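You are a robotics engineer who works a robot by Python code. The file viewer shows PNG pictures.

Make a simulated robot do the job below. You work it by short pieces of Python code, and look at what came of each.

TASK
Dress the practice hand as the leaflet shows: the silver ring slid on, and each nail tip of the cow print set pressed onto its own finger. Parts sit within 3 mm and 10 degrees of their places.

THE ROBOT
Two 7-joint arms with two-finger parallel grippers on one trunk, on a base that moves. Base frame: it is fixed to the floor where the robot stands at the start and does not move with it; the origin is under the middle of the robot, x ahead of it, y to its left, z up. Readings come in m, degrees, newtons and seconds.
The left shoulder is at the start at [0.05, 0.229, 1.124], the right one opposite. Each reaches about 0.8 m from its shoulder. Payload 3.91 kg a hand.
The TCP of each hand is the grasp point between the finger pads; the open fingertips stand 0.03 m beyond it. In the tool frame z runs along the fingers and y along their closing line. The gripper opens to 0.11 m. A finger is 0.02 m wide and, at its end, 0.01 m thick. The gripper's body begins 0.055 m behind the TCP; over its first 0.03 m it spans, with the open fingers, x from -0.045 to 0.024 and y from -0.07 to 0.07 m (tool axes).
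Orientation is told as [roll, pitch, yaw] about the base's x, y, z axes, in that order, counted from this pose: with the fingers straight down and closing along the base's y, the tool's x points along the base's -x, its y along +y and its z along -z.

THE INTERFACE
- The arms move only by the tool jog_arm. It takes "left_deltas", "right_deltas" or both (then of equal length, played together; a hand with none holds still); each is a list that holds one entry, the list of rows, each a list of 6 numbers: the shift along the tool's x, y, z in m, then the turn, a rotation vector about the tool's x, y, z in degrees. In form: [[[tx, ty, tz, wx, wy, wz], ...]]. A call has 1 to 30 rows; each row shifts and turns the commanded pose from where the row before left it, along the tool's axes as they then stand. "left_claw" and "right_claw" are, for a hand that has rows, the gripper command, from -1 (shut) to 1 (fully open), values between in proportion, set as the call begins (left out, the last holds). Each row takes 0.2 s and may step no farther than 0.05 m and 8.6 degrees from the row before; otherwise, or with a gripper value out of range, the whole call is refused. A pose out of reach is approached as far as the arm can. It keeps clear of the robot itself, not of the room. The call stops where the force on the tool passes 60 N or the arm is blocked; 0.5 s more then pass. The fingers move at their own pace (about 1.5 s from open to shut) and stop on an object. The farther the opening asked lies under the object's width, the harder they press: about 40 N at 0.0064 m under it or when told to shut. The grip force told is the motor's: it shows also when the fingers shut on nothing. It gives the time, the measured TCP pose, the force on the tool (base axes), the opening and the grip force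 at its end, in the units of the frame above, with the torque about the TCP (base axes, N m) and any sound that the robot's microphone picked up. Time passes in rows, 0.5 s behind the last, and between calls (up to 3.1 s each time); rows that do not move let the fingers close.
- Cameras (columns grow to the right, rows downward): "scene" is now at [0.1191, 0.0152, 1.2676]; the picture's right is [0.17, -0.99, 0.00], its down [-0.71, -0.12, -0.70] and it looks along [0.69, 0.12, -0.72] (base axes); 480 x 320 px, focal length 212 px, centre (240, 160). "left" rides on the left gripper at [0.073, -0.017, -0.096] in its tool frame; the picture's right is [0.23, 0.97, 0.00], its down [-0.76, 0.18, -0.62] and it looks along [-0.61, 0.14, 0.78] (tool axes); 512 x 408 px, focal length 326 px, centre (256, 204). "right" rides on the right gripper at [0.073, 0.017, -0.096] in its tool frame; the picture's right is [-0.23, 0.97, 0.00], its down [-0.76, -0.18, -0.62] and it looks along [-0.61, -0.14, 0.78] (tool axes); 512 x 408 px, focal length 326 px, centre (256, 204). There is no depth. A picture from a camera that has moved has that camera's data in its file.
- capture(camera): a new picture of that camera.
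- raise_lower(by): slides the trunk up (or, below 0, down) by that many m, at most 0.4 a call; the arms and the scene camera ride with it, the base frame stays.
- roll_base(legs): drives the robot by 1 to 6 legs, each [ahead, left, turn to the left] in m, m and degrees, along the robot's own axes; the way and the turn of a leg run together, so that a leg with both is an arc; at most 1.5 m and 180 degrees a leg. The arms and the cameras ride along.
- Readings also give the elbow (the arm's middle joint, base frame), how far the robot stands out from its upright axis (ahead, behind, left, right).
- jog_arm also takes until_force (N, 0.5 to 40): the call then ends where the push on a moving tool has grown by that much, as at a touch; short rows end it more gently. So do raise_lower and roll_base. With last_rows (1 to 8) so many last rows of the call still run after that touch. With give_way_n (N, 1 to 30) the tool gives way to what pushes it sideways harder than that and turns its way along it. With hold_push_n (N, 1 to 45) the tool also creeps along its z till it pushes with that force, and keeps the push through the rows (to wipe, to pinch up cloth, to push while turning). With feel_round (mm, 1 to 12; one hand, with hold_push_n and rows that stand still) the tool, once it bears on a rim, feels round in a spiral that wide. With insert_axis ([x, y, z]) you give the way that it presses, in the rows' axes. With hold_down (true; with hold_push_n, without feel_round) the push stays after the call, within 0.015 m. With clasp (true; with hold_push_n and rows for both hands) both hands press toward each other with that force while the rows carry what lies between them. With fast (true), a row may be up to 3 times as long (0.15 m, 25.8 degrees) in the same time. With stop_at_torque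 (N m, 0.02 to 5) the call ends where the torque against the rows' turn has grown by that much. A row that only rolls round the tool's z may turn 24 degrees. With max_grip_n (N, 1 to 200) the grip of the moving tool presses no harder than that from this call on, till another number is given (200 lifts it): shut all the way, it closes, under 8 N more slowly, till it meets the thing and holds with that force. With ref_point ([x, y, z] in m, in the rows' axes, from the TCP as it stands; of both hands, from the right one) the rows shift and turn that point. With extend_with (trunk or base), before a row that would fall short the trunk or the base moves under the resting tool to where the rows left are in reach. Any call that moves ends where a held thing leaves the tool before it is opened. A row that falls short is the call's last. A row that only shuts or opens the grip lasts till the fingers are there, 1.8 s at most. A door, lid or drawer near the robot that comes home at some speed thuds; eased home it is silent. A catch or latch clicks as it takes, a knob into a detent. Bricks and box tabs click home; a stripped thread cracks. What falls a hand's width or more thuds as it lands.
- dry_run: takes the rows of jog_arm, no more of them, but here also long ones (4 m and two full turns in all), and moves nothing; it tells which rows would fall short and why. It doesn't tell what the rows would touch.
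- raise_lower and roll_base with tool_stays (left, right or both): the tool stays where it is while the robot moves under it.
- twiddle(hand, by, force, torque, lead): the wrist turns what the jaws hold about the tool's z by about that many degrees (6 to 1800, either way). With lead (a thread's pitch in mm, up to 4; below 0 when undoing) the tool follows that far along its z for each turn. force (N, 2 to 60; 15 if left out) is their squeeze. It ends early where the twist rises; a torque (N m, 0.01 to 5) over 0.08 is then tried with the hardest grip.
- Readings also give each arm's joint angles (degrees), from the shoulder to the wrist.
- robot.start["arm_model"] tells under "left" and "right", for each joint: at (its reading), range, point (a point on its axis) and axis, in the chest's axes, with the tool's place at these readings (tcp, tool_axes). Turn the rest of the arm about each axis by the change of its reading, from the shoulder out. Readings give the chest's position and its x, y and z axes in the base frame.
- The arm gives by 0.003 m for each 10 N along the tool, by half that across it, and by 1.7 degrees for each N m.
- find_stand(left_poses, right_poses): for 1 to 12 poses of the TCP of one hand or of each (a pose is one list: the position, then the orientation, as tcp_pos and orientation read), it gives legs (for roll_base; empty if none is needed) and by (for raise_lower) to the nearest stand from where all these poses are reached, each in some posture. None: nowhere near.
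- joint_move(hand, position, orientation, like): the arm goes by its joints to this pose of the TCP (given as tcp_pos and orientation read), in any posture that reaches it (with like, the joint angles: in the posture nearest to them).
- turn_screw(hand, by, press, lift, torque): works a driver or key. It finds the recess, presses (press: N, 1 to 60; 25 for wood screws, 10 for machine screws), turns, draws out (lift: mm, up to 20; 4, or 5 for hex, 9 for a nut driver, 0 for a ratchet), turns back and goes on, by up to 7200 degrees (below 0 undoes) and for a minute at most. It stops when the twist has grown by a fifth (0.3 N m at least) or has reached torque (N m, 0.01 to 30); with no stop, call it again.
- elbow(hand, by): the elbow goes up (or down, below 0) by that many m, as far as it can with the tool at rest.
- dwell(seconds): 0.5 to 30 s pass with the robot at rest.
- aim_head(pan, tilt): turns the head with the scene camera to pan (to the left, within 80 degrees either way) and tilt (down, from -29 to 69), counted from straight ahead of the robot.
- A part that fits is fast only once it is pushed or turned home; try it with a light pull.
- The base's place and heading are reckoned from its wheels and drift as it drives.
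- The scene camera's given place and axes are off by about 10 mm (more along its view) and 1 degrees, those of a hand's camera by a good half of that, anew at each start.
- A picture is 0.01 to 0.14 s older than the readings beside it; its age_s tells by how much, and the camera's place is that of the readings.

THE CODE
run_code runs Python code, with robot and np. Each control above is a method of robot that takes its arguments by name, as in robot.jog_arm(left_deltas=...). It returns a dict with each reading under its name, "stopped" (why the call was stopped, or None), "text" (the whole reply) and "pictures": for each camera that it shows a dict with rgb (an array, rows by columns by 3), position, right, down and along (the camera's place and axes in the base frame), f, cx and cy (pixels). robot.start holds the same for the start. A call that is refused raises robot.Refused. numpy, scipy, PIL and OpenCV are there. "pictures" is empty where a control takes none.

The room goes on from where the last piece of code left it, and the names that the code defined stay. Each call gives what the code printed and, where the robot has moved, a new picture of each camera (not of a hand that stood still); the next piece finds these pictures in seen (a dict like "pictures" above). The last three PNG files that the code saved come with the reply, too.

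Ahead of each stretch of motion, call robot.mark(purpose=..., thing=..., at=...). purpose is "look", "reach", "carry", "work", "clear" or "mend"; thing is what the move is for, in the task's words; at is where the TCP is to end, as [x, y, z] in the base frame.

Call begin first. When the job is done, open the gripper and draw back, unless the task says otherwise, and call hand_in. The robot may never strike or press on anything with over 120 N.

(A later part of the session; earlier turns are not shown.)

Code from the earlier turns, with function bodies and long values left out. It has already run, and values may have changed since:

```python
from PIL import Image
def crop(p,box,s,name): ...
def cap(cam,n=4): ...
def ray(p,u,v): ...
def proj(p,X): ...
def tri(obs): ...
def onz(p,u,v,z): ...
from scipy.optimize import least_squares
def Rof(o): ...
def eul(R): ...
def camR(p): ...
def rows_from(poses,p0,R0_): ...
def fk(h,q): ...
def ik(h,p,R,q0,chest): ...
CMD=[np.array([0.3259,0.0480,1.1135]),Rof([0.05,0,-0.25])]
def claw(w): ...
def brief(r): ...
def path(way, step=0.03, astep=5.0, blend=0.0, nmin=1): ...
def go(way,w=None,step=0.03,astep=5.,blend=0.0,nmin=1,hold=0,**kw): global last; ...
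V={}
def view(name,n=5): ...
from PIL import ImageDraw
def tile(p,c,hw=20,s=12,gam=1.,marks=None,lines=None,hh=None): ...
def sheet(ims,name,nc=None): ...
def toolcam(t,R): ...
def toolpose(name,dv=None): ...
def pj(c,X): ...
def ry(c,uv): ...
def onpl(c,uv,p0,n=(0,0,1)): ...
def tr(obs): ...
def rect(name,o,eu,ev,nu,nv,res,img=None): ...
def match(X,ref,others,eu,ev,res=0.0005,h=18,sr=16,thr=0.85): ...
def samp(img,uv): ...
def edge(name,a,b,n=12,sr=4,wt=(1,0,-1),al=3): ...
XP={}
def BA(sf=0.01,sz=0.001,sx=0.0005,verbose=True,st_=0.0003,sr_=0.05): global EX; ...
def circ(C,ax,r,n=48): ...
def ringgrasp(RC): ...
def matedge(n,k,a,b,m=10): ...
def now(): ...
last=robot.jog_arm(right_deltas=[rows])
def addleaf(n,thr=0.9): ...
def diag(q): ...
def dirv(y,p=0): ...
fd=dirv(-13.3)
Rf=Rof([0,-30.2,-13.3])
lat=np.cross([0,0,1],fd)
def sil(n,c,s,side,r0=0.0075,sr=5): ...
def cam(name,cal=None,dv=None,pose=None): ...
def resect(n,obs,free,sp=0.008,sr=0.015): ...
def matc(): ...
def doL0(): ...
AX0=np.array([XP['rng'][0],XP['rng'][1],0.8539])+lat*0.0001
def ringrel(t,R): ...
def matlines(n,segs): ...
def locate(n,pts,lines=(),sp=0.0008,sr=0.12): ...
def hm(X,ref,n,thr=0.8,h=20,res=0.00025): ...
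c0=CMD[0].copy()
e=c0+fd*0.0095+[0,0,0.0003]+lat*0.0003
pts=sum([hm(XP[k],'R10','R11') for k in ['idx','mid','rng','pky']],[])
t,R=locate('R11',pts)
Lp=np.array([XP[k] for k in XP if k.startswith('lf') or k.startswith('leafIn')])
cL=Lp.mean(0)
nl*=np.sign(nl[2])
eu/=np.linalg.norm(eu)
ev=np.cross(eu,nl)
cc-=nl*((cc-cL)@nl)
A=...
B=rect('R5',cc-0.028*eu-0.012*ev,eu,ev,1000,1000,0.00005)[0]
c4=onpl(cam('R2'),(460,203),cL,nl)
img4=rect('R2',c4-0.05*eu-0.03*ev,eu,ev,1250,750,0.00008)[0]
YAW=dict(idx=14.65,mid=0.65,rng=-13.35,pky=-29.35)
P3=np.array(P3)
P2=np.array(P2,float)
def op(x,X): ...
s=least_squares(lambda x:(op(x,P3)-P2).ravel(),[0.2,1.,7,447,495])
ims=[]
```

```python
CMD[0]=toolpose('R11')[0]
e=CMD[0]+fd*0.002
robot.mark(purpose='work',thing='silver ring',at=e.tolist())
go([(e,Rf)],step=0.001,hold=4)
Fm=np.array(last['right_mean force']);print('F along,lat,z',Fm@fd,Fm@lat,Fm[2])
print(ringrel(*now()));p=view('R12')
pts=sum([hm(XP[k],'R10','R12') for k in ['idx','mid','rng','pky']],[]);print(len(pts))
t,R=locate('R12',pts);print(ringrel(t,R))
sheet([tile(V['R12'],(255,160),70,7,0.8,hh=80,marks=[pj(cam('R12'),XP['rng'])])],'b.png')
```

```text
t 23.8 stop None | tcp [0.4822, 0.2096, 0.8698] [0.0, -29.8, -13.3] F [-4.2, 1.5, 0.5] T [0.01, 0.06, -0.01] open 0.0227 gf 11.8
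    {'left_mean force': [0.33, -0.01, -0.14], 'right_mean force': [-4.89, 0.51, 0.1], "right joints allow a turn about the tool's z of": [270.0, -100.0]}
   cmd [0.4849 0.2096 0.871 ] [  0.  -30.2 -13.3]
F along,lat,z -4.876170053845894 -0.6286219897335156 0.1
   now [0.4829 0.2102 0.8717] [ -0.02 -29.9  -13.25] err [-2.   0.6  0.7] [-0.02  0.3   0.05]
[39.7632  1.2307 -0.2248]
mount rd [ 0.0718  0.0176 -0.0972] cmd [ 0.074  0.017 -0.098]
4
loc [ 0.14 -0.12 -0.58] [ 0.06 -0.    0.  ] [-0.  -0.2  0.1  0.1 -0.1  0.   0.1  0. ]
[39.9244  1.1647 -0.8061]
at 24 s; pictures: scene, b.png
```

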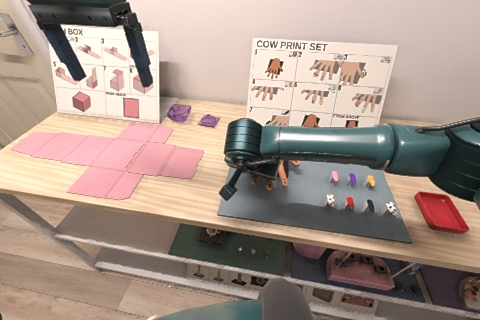

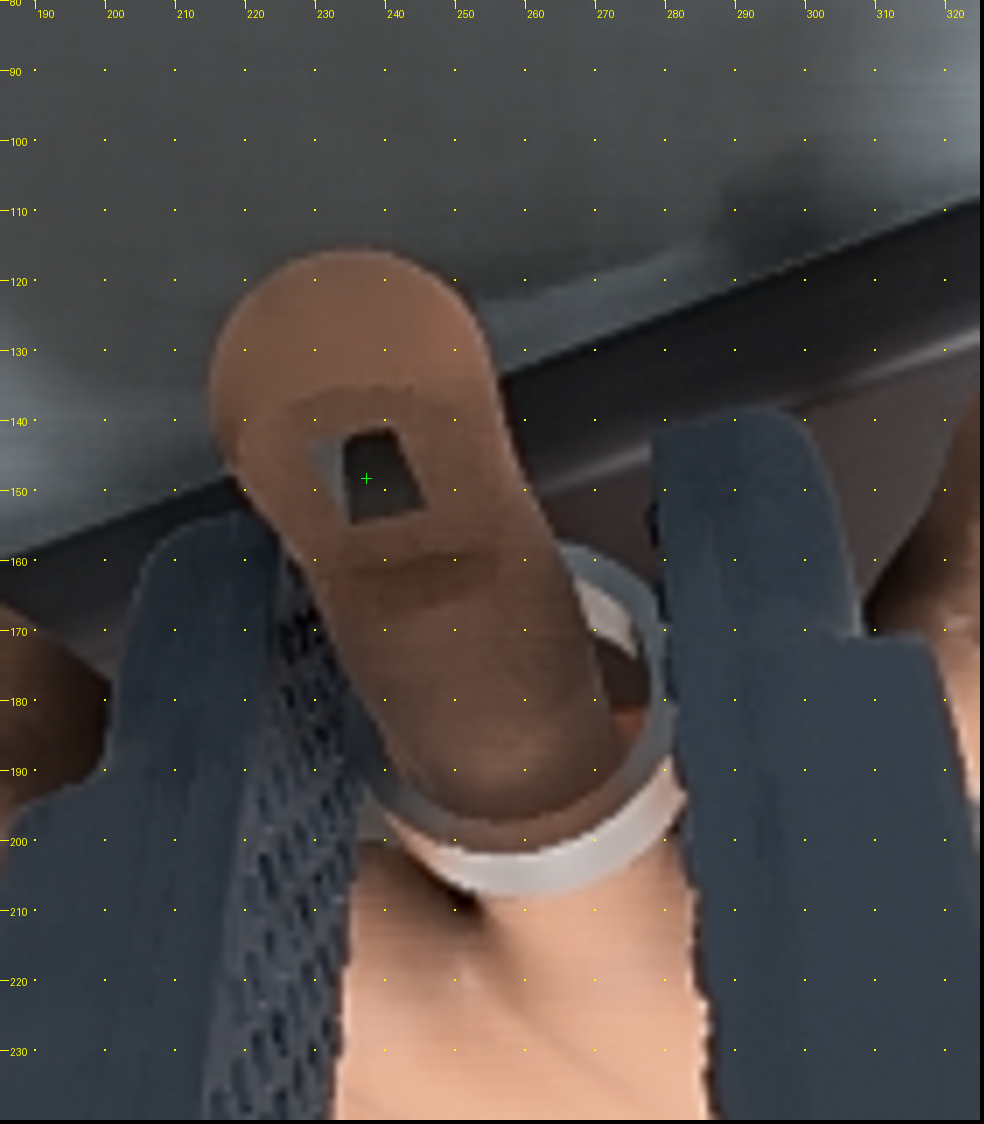

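```python
e=CMD[0]+fd*0.003
robot.mark(purpose='work',thing='silver ring',at=e.tolist())
go([(e,Rf)],step=0.001,hold=4)
Fm=np.array(last['right_mean force']);print('F along,lat,z',Fm@fd,Fm@lat,Fm[2])
print(ringrel(*now()));p=view('R13')
pts=sum([hm(XP[k],'R10','R13') for k in ['idx','mid','rng','pky']],[]);print(len(pts))
t,R=locate('R13',pts);print(ringrel(t,R))
for n in ['R10','R11','R12','R13']:
    print(n,[ (ry(cam(n),uv)@(np.cross(P-cam(n)['o'],d)/np.linalg.norm(np.cross(P-cam(n)['o'],d)))*326).round(1) for P,d,uv in matlines(n,[('left',(428,8),(424,170)),('far',(418,179),(372,189))])])
sheet([tile(V['R13'],(255,160),70,7,0.8,hh=80,marks=[pj(cam('R13'),XP['rng'])])],'b.png')
```

```text
t 25.5 stop None | tcp [0.4833, 0.2098, 0.871] [-0.1, -29.5, -13.1] F [-9.2, 1.1, 0.7] T [-0.06, 0.16, 0.14] open 0.0228 gf 11.7
    {'left_mean force': [0.09, -0.03, -0.26], 'right_mean force': [-8.52, 0.94, 0.4], "right joints allow a turn about the tool's z of": [270.0, -100.0]}
   cmd [0.4878 0.2089 0.871 ] [  0.  -30.2 -13.3]
F along,lat,z -8.50773074901761 -1.0452356204321867 0.4
   now [0.484  0.2092 0.8708] [ -0.14 -29.5  -13.17] err [-3.7  0.3 -0.2] [-0.14  0.7   0.13]
[41.0001  0.5162 -1.2057]
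mount rd [ 0.0723  0.0168 -0.0954] cmd [ 0.0751  0.0164 -0.0986]
4
loc [-0.4   0.73  0.2 ] [0.   0.03 0.08] [ 0.1 -0.1 -0.   0.1 -0.2  0.1  0.2 -0.2]
[40.4355  1.1646 -1.0161]
R10 [array([0.5, 0.4, 0.5, 0.4]), array([-0.1, -0.1, -0.1, -0.2])]
R11 [array([0.6, 0.4, 0.3, 0.2]), array([-0.1, -0.1, -0.2, -0.1])]
R12 [array([0.6, 0.4, 0.3, 0.2]), array([-0.1, -0.1, -0.1, -0.1])]
R13 [array([0.5, 0.4, 0.3, 0.2]), array([-0. , -0. , -0.1, -0. ])]
at 26 s; pictures: scene, b.png
```

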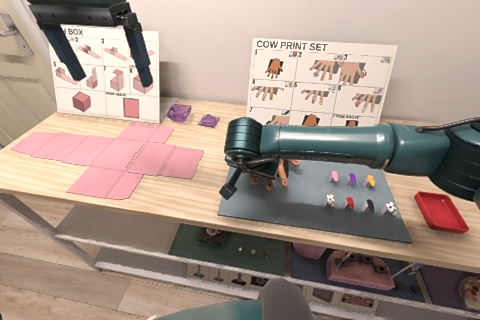

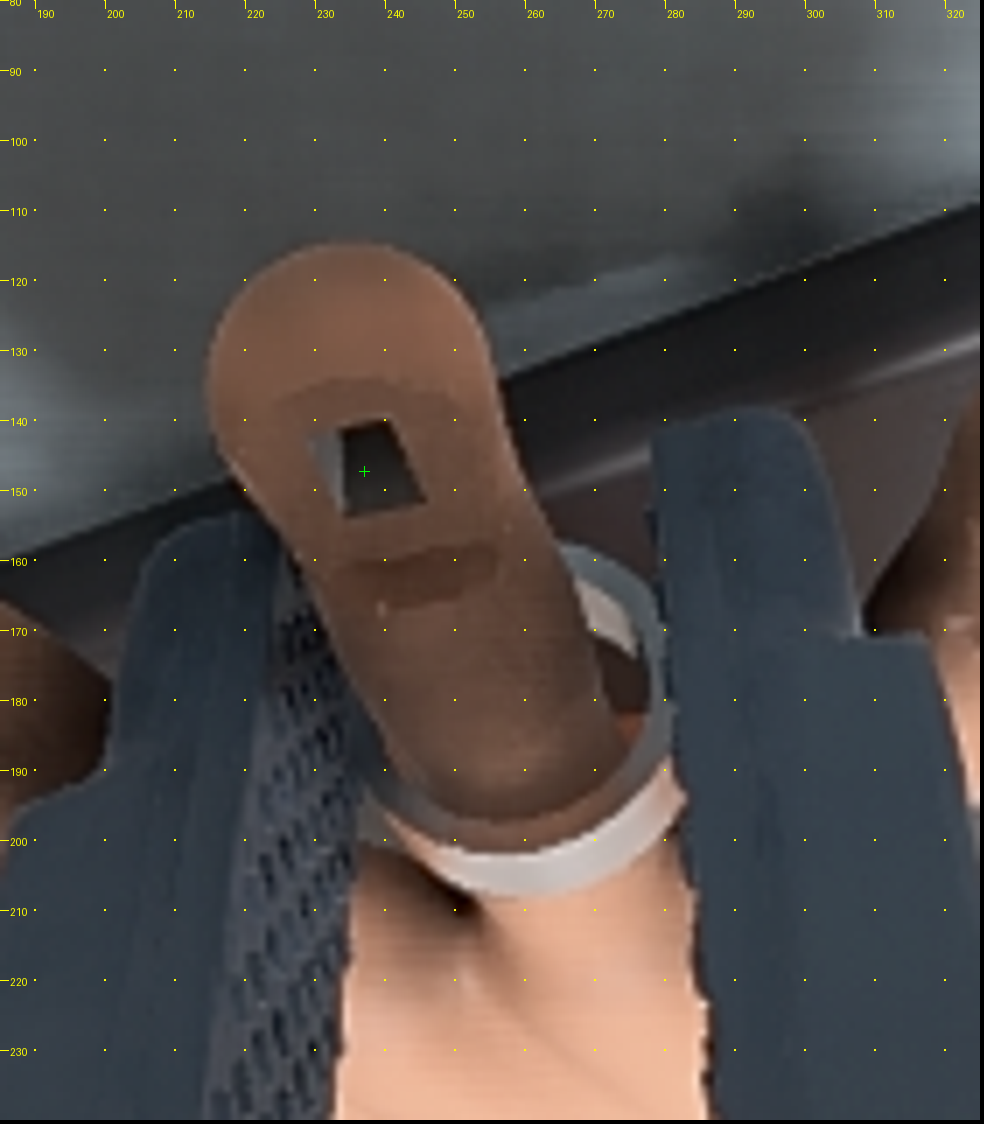

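```python
e=CMD[0]-fd*0.0068-lat*0.0001
robot.mark(purpose='work',thing='silver ring',at=e.tolist())
go([(e,Rf)],step=0.002,hold=3)
def rep(n):
    if 'right_mean force' in last:
        Fm=np.array(last['right_mean force']);print('F along,lat,z',np.round([Fm@fd,Fm@lat,Fm[2]],2))
    print(ringrel(*now()));p=view(n)
    pts=sum([hm(XP[k],'R10',n) for k in ['idx','mid','rng','pky']],[]);print(len(pts))
    t,R=locate(n,pts);print(ringrel(t,R))
    sheet([tile(V[n],(255,160),70,7,0.8,hh=80,marks=[pj(cam(n),XP['rng'])])],'b.png')
rep('R14')
```

```text
t 27.2 stop None | tcp [0.483, 0.2098, 0.8707] [-0.1, -30.2, -13.2] F [4.3, 1.1, -0.7] T [-0.04, -0.04, 0.07] open 0.0228 gf 12.0
    {'left_mean force': [-0.23, 0.02, 0.19], 'right_mean force': [4.1, 0.71, -0.86], "right joints allow a turn about the tool's z of": [270.0, -110.0]}
   cmd [0.4811 0.2103 0.871 ] [  0.  -30.2 -13.3]
F along,lat,z [ 3.83  1.63 -0.86]
   now [0.4829 0.2095 0.871 ] [ -0.11 -30.29 -13.23] err [ 1.8 -0.9  0.1] [-0.11 -0.09  0.07]
[40.111   0.5447 -0.717 ]
mount rd [ 0.0729  0.0167 -0.0962] cmd [ 0.0714  0.0166 -0.0949]
4
loc [ 0.41  0.48 -0.32] [0.06 0.02 0.03] [ 0.  -0.2  0.   0.1 -0.2  0.2  0.1 -0.1]
[40.3881  1.1358 -1.0501]
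at 27 s; pictures: scene, b.png
```

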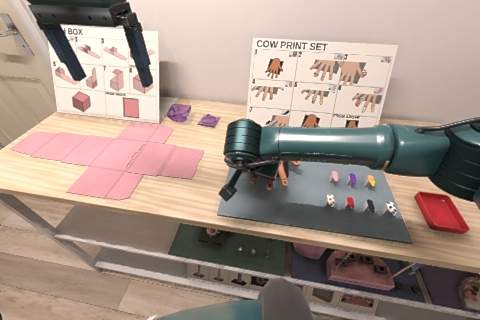

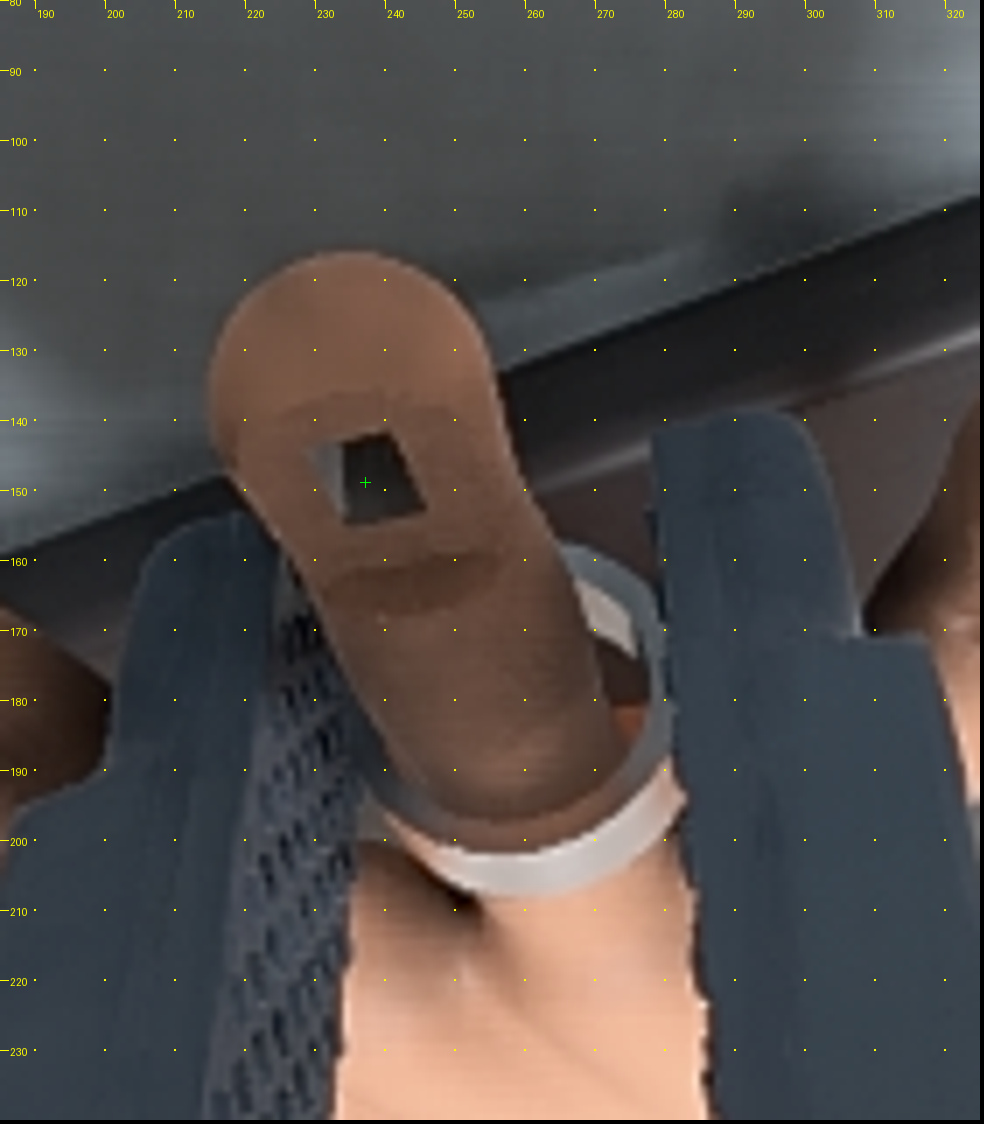

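```python
e=CMD[0]+fd*0.002+lat*0.0004
robot.mark(purpose='clear',thing='silver ring',at=e.tolist())
go([(e,Rf)],w=0.026,step=0.003,hold=3)
rep('R15')
```

```text
t 28.1 stop None | tcp [0.483, 0.2097, 0.8707] [-0.1, -30.3, -13.1] F [2.9, 0.1, -1.6] T [-0.01, -0.05, -0.01] open 0.0233 gf 0.1
    {'left_mean force': [0.23, -0.03, 0.2], 'right_mean force': [2.26, 1.14, -0.14], "right joints allow a turn about the tool's z of": [270.0, -110.0]}
   cmd [0.4832 0.2103 0.871 ] [  0.  -30.2 -13.3]
F along,lat,z [ 1.94  1.63 -0.14]
   now [0.4829 0.2094 0.871 ] [ -0.11 -30.39 -13.21] err [-0.2 -0.9  0.1] [-0.11 -0.19  0.09]
[40.1574  0.4777 -0.6835]
mount rd [ 0.0729  0.0169 -0.0962] cmd [ 0.0733  0.0161 -0.0958]
4
loc [ 0.42  0.48 -0.35] [0.05 0.02 0.04] [ 0.  -0.2  0.1  0.1 -0.2  0.3  0.1 -0.2]
[40.4416  1.0723 -1.0494]
at 28 s; pictures: scene, b.png
```

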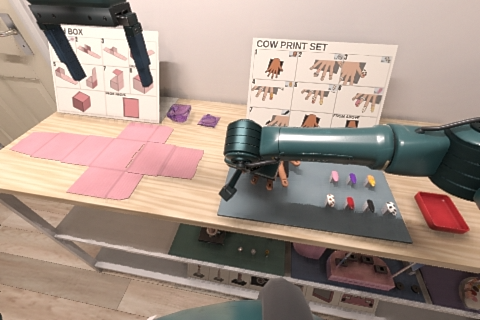

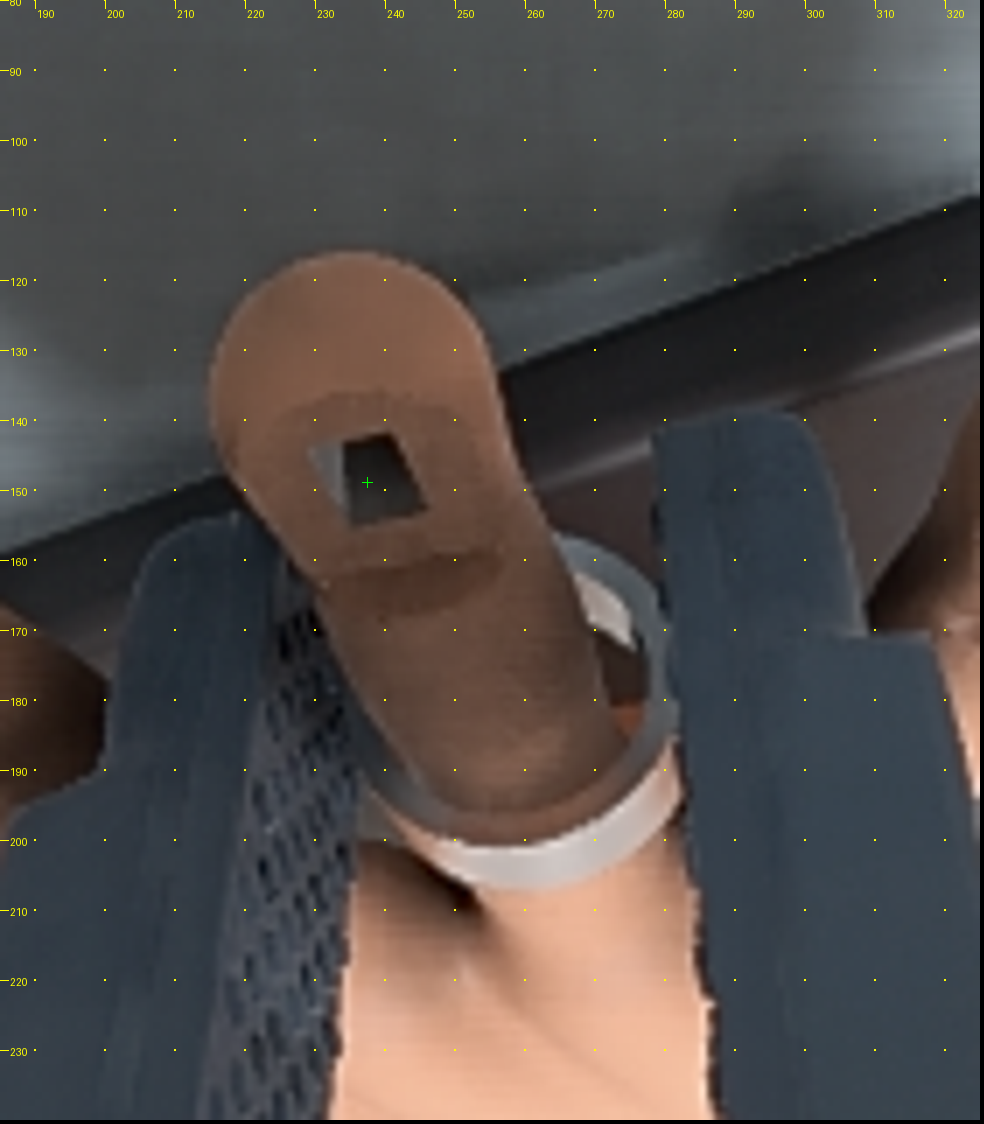

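```python
e=CMD[0]-fd*0.004+[0,0,0.0006]
robot.mark(purpose='mend',thing='silver ring',at=e.tolist())
go([(e,Rf)],step=0.002,hold=3,max_grip_n=3)
rep('R16')
```

```text
t 29.4 stop None | tcp [0.4828, 0.2097, 0.8706] [-0.1, -30.4, -13.1] F [8.3, -0.1, -2.3] T [0.04, -0.06, 0.14] open 0.0233 gf 0.1
    {'left_mean force': [-0.07, -0.16, 0.18], 'right_mean force': [8.76, 0.35, -2.34], "right joints allow a turn about the tool's z of": [270.0, -110.0]}
   cmd [0.4793 0.2112 0.8716] [  0.  -30.2 -13.3]
F along,lat,z [ 8.44  2.36 -2.34]
   now [0.4834 0.2099 0.871 ] [ -0.12 -30.48 -13.13] err [ 4.1 -1.3 -0.6] [-0.12 -0.28  0.17]
[40.4794  1.0761 -0.6692]
mount rd [ 0.0725  0.0174 -0.096 ] cmd [ 0.0701  0.0165 -0.093 ]
4
loc [-0.07  0.02 -0.41] [0.07 0.01 0.01] [-0.  -0.2  0.1  0.  -0.2  0.2  0.1 -0.1]
[40.394   1.1023 -1.0842]
at 29 s; pictures: scene, b.png
```

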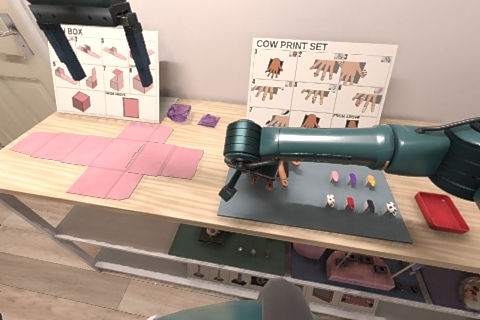

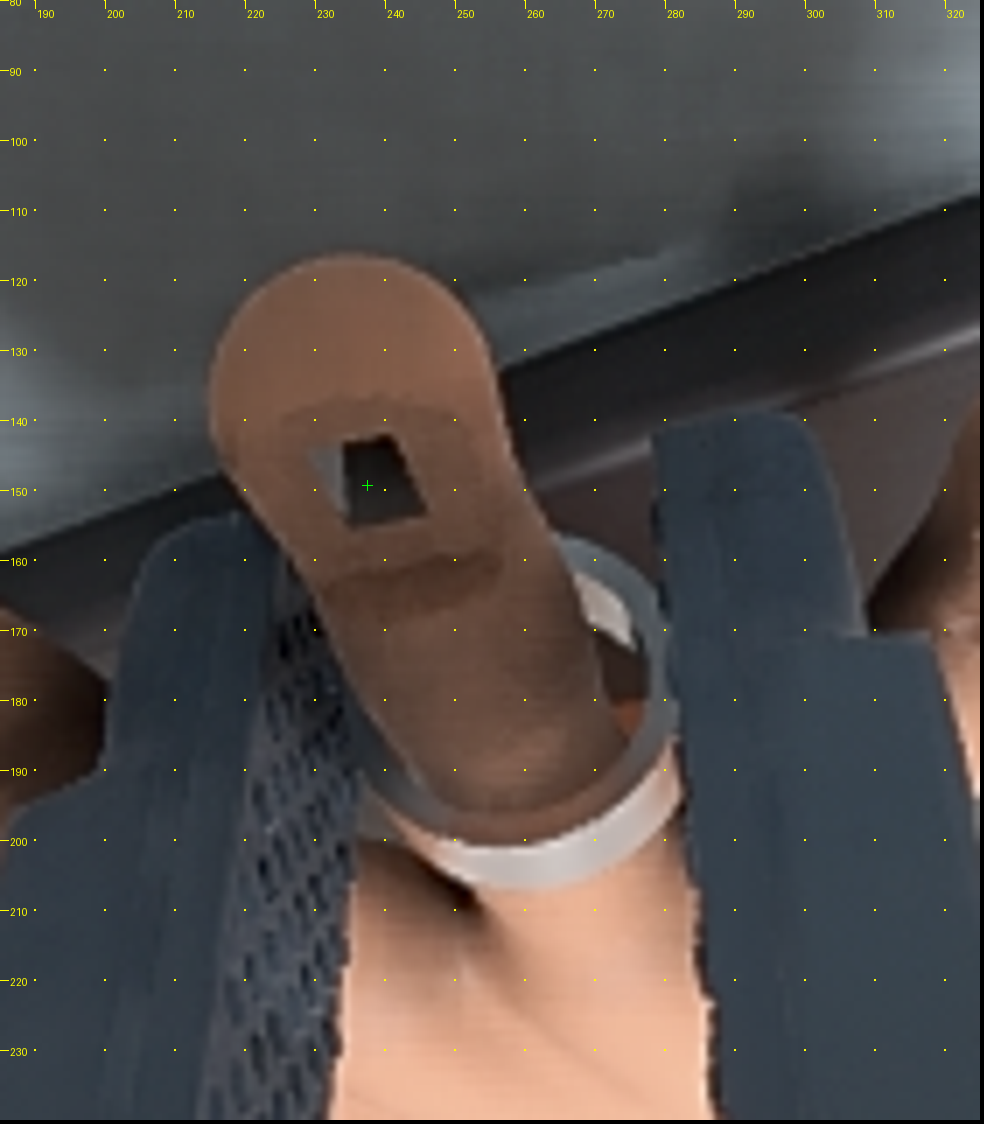

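```python
last=robot.jog_arm(right_deltas=[[[0.]*6]],right_claw=-1,max_grip_n=5);brief(last)
rep('R17')
```

```text
t 31.1 stop None | tcp [0.4793, 0.2103, 0.8723] [-0.2, -29.8, -13.0] F [-0.4, 0.5, 0.8] T [0.04, -0.02, 0.04] open 0.0234 gf 5.5
    {'left_mean force': [-0.05, 0.01, 0.25], 'right_mean force': [2.78, 0.19, -0.2], "right joints allow a turn about the tool's z of": [270.0, -110.0]}
F along,lat,z [ 2.66  0.82 -0.2 ]
   now [0.4797 0.2116 0.8717] [ -0.31 -29.92 -13.09] err [0.4 0.4 0.1] [-0.31  0.28  0.21]
[36.3087  1.7891 -0.1997]
mount rd [ 0.0734  0.0187 -0.0952] cmd [ 0.0723  0.0176 -0.0962]
4
loc [ 0.15 -1.14  0.18] [ 0.03 -0.01 -0.03] [-0.  -0.1  0.   0.1  0.  -0.1 -0.   0.1]
[36.7131  0.7103 -0.0195]
at 31 s; pictures: scene, right, b.png
```

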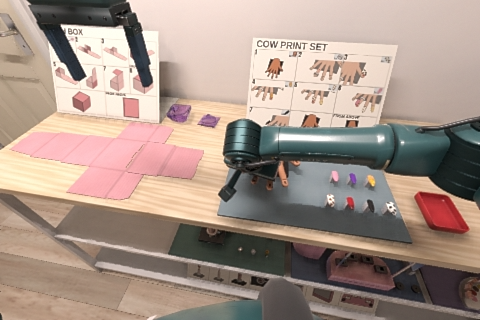

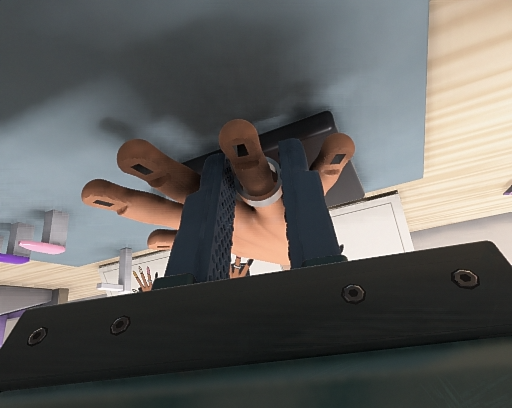

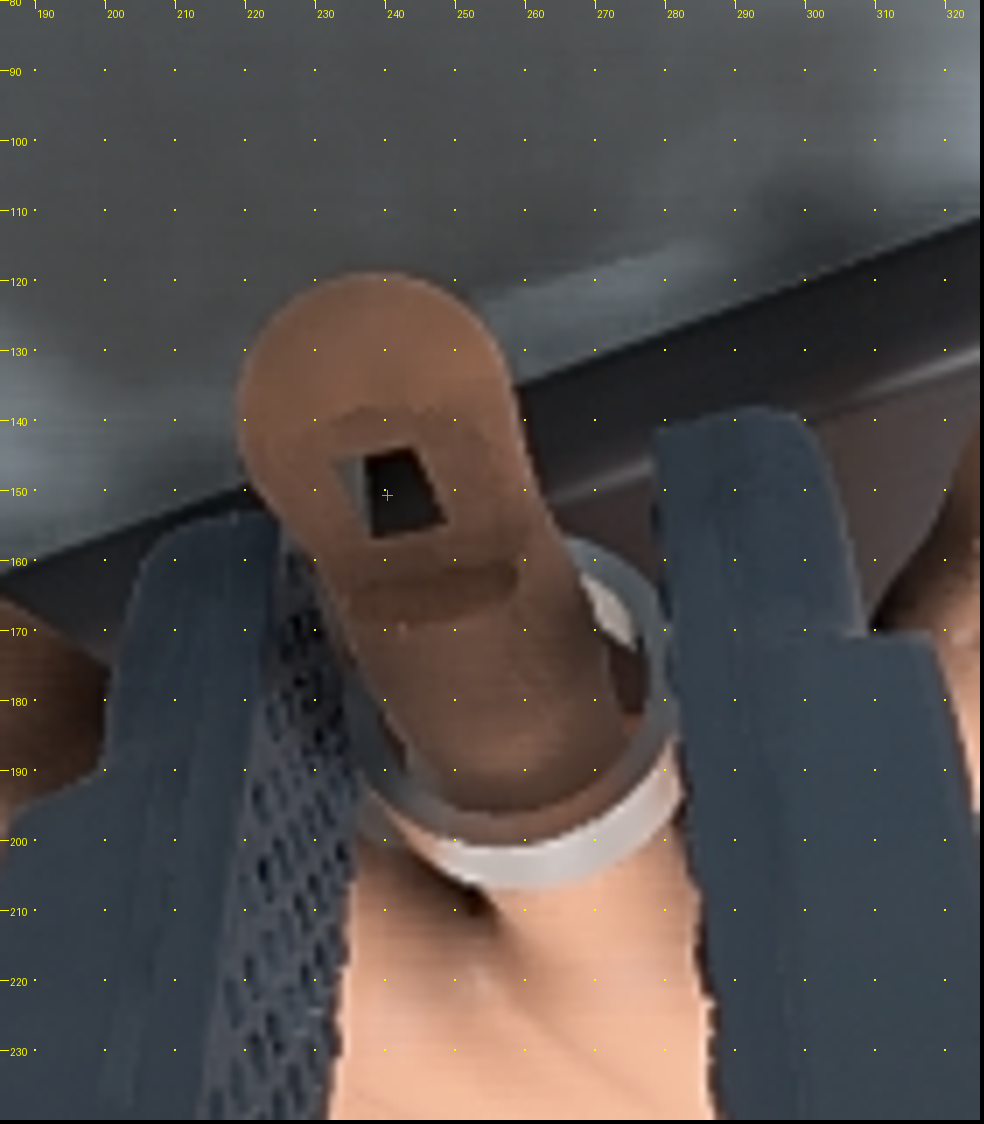

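```python
e=CMD[0]-fd*0.0125-lat*0.0006+[0,0,0.004]
robot.mark(purpose='mend',thing='silver ring',at=e.tolist())
go([(CMD[0]-fd*0.002-lat*0.0002-[0,0,0.0005],Rf)],step=0.003)
c0=CMD[0].copy()
ps=[(c0,Rf),(c0,Rf)]+path([(c0-fd*0.006-lat*0.0003+[0,0,0.001],Rf),(e,Rf)],step=0.004,blend=1)
last=robot.jog_arm(right_deltas=[rows_from(ps,*CMD)],right_claw=claw(0.026));brief(last);CMD[0]=e
rep('R18')
```

```text
t 31.5 stop None | tcp [0.4766, 0.2096, 0.8724] [-0.2, -29.8, -13.0] F [1.1, 0.3, 0.4] T [0.04, -0.01, 0.03] open 0.0233 gf 5.9
    {"right joints allow a turn about the tool's z of": [270.0, -110.0]}
   cmd [0.4773 0.2115 0.8711] [  0.  -30.2 -13.3]
t 33.1 stop None | tcp [0.4663, 0.212, 0.8751] [-0.3, -30.1, -13.4] F [0.6, -0.9, -0.4] T [-0.02, 0.0, -0.01] open 0.0258 gf 0.0
    {"right joints allow a turn about the tool's z of": [270.0, -110.0]}
   now [0.467  0.2115 0.8767] [ -0.33 -30.03 -13.31] err [-0.  -2.   1.1] [-0.33  0.17 -0.01]
[24.004  -1.2575  4.8452]
mount rd [ 0.0714  0.0166 -0.0971] cmd [ 0.0718  0.0157 -0.0969]
4
loc [-0.05  1.01 -0.85] [ 0.09  0.01 -0.05] [-0.1 -0.3  0.1 -0.   0.   0.2  0.  -0.1]
[23.7104 -0.2793  3.98  ]
at 33 s; pictures: scene, right, b.png
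```

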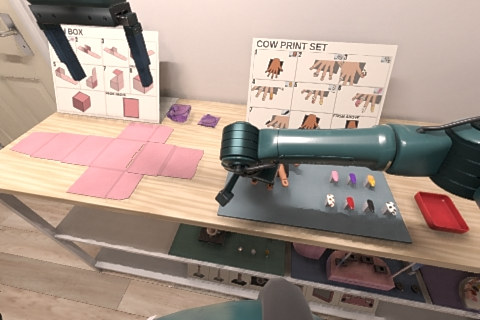

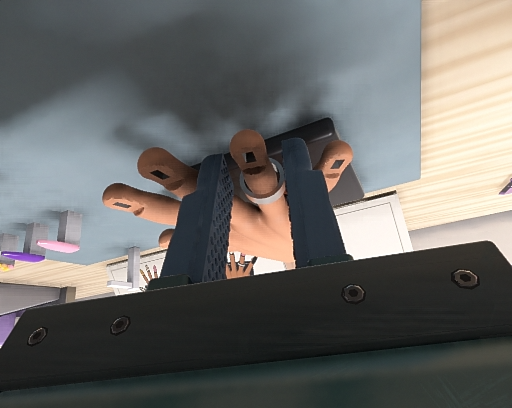

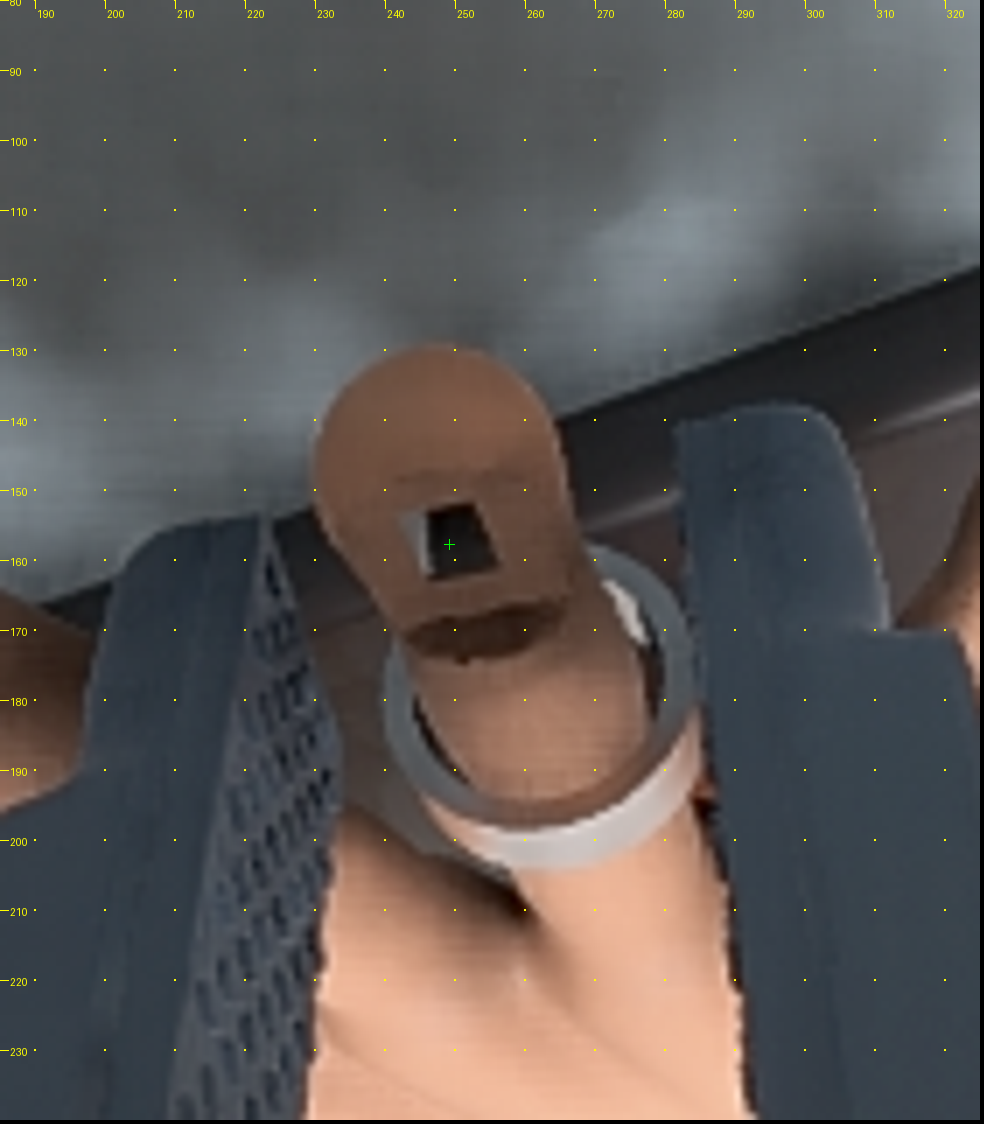

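```python
def ringlines(n,s,z,l=0,ax_=None):
    ax_=fd if ax_ is None else ax_
    c=cam(n);C=AX0+fd*s/1000+lat*l/1000+[0,0,z/1000]
    return [pj(c,circ(C-.004*ax_,ax_,.0115)),pj(c,circ(C-.004*ax_,ax_,.0093)),pj(c,circ(C+.004*ax_,ax_,.0115))]
sheet([tile(V['R18'],(262,181),28,11,0.8,lines=ringlines('R18',s,z)) for s,z in [(34.5,-1.5),(33.5,-1.5),(34.5,-2.0)]],'a.png')
```

```text
at 33 s; pictures: a.png
```

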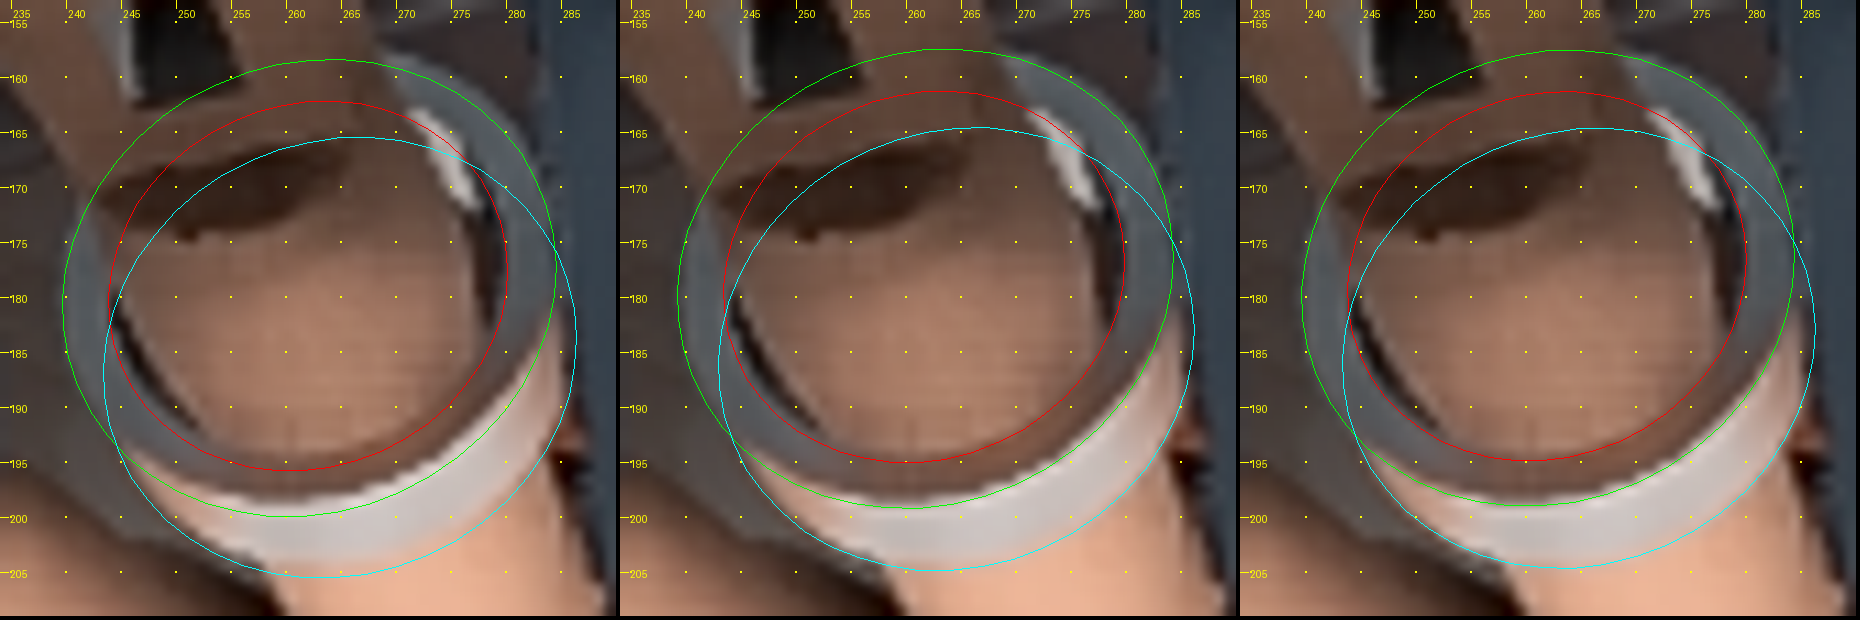

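```python
c0=CMD[0].copy();e=c0+fd*0.0095+lat*0.0002
robot.mark(purpose='work',thing='silver ring',at=e.tolist())
ps=[(c0+lat*0.0002,Rf)]*3+[(c0+lat*0.0002+fd*d/1000,Rf) for d in (1,2.5,4,5.5,7,8.2,9,9.5,9.5,9.5,9.5)]
last=robot.jog_arm(right_deltas=[rows_from(ps,*CMD)],right_claw=claw(0.0188),max_grip_n=15);brief(last);CMD[0]=e
rep('R19');s_=ringrel(*toolpose('R19'))[0]+7.9;print(s_)
sheet([tile(V['R19'],(262,181),28,11,0.8,lines=ringlines('R19',s,z)) for s,z in [(s_,-1.5),(s_,-2.0)]],'a.png')
```

```text
t 36.3 stop None | tcp [0.4768, 0.2094, 0.8748] [-0.3, -30.1, -13.4] F [0.4, 0.2, 0.0] T [0.0, 0.0, -0.02] open 0.0181 gf 0.1
    {'left_mean force': [-0.19, 0.1, -0.06], 'right_mean force': [0.54, 0.02, 0.01], "right joints allow a turn about the tool's z of": [270.0, -110.0]}
F along,lat,z [0.52 0.14 0.01]
   now [0.4765 0.2103 0.8756] [ -0.38 -30.01 -13.32] err [ 0.2 -1.2 -0. ] [-0.38  0.19 -0.02]
[33.569  -0.2529  3.72  ]
mount rd [ 0.0729  0.0178 -0.097 ] cmd [ 0.0722  0.0166 -0.0959]
4
loc [ 0.49  0.64 -0.71] [ 0.14 -0.02 -0.08] [-0.  -0.2  0.  -0.   0.1  0.  -0.1  0.1]
[33.8986  0.5013  3.0082]
41.798550913766306
at 36 s; pictures: scene, right, b.png, a.png
```

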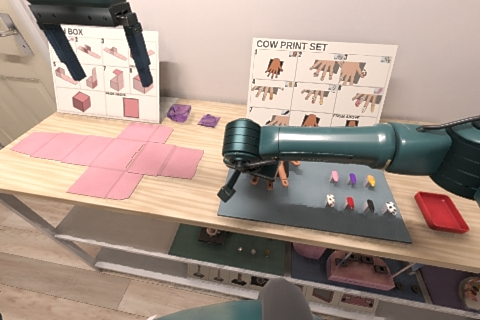

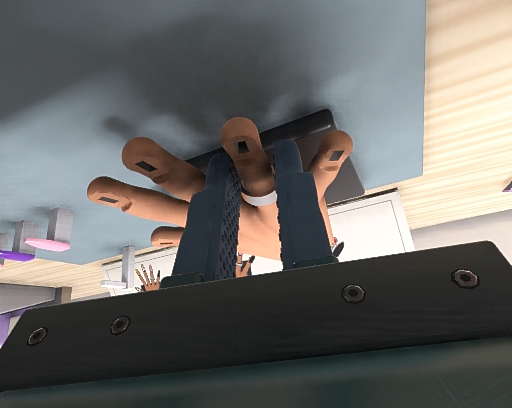

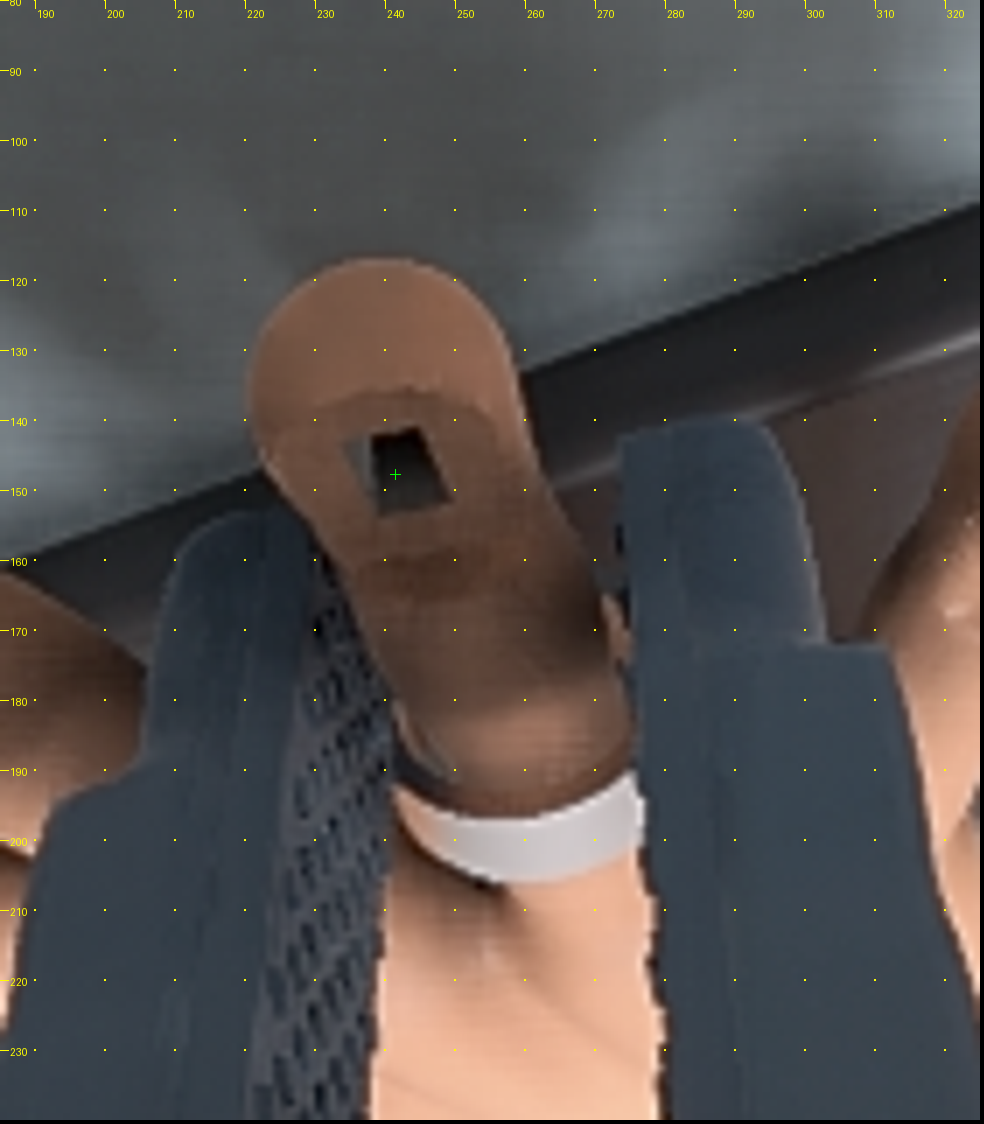

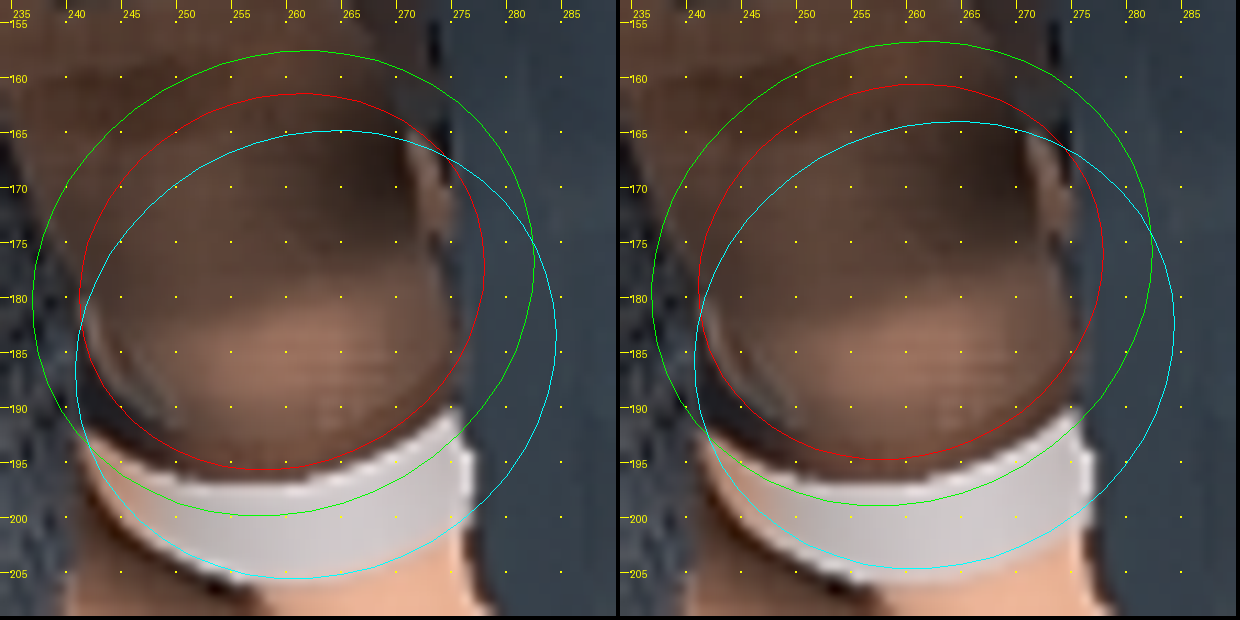

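```python
def ringfit(n,ER,EF,x0,zp=None,Ri=0.0115,W=0.004):
    c=cam(n)
    def f(x):
        a=dirv(-13.3+x[4],x[3]);C=AX0+fd*x[0]/1000+lat*x[1]/1000+[0,0,x[2]/1000];r=[]
        for E,o in ((ER,-W),(EF,W)):
            q=pj(c,circ(C+o*a,a,Ri,720));T=np.gradient(q,axis=0);T/=np.linalg.norm(T,axis=1,keepdims=True)
            for e in E:
                i=np.linalg.norm(q-e,axis=1).argmin();d=e-q[i];r.append((d[0]*T[i,1]-d[1]*T[i,0])/0.2)
        th=np.radians(x[3]);ztop=x[2]+9.3*np.cos(th)-4*abs(np.sin(th))
        return np.r_[r,(ztop-(zp or 7.7))/0.15]
    s=least_squares(f,x0,diff_step=1e-3,loss='soft_l1');x=s.x;th=np.radians(x[3])
    print(n,'s,lat,z,tilt,yaw',x.round(2),'rms',(np.sqrt((s.fun[:-1]**2).mean())*.2).round(2),'settles at',(x[0]-9.3*np.sin(th)-4*np.cos(th)+4).round(2));return x
def arc(n,pts,wt,sr=2.5):
    pts=np.array(pts,float);T=np.gradient(pts,axis=0);return np.array([edge(n,p,p+t*1e-3,1,sr,wt=wt,al=1)[0] for p,t in zip(pts,T)])
ER=arc('R18',[(248,195.8),(252,197.6),(256,198.6),(260,198.8),(265,198),(270,196),(275,193),(279,189)],(0,0,1));EF=arc('R18',[(255,202.8),(259,204),(263,204.2),(267,203.8),(271,202.6),(275,200.5),(279,197.5)],(0,0,1))
ringfit('R18',ER,EF,[34,0.1,-1.6,1,1])
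ER=arc('R19',[(244,194),(248,195.8),(252,196.7),(256,197),(260,196.8),(265,195.5),(269,194),(273,191.3)],(0,0,1));EF=arc('R19',[(247,201.5),(251,204),(255,205.3),(259,206),(263,206),(267,205),(271,203.3),(274,202)],(0,0,1))
x=ringfit('R19',ER,EF,[42,0.1,-1,12,1])
sheet([tile(V['R19'],(262,181),28,14,0.8,marks=np.r_[ER,EF],lines=ringlines('R19',x[0],x[2],x[1],dirv(-13.3+x[4],x[3])))],'a.png')
```

```text
R18 s,lat,z,tilt,yaw [33.13  0.05 -1.54  0.72 -0.31] rms 0.46 settles at 33.02
R19 s,lat,z,tilt,yaw [40.82  0.17 -0.57 12.11 -0.47] rms 0.11 settles at 38.95
at 36 s; pictures: a.png
```

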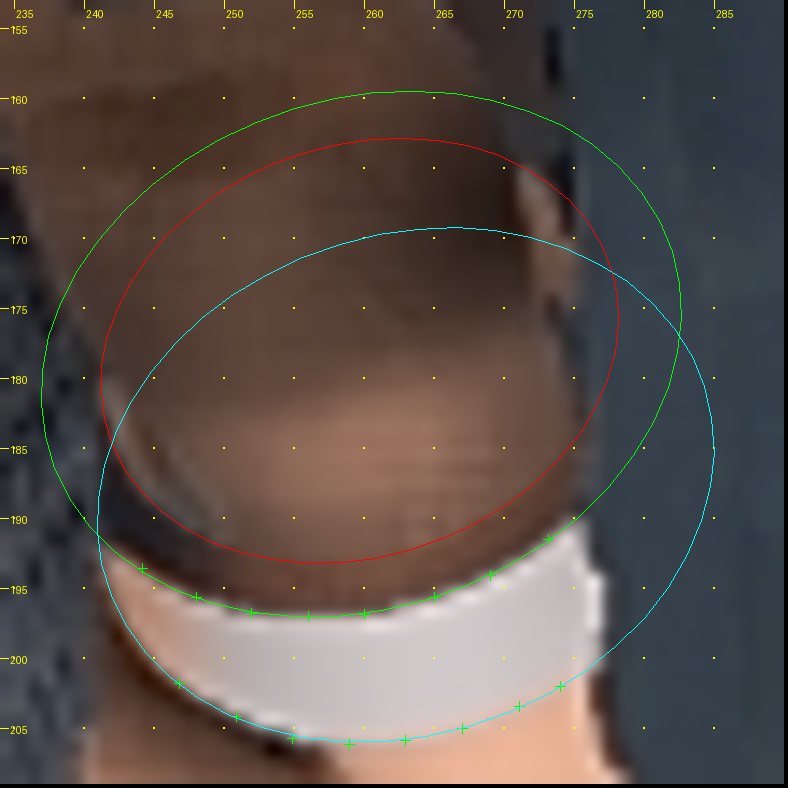

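```python
e=CMD[0]+fd*0.001+[0,0,0.002]
robot.mark(purpose='work',thing='silver ring',at=e.tolist())
go([(e,Rf)],step=0.001,hold=3)
rep('R20');s_=ringrel(*toolpose('R20'))[0]+7.2;print(s_)
sheet([tile(V['R20'],(262,181),28,14,0.8,lines=ringlines('R20',s,z)) for s,z in [(41.2,-1.55)]],'b.png')
```

```text
t 37.6 stop None | tcp [0.4781, 0.2107, 0.8774] [-0.3, -30.1, -13.4] F [0.7, -0.4, -0.5] T [0.02, -0.03, -0.02] open 0.0181 gf 0.1
    {'left_mean force': [-0.01, -0.06, 0.07], 'right_mean force': [0.15, -0.13, -0.03], "right joints allow a turn about the tool's z of": [270.0, -110.0]}
   cmd [0.4772 0.2113 0.8776] [  0.  -30.2 -13.3]
F along,lat,z [ 0.18 -0.09 -0.03]
   now [0.4773 0.211  0.8769] [ -0.24 -30.08 -13.42] err [ 0.  -0.3 -0.7] [-0.24  0.12 -0.12]
[34.1815  0.5589  5.0419]
mount rd [ 0.074  0.017 -0.096] cmd [ 0.073   0.0173 -0.0954]
4
loc [ 0.98 -0.    0.17] [ 0.06 -0.02 -0.02] [-0.  -0.1  0.1  0.1 -0.1 -0.1  0.   0.1]
[35.139   0.7919  5.2179]
42.33900368086759
at 38 s; pictures: scene, b.png
```

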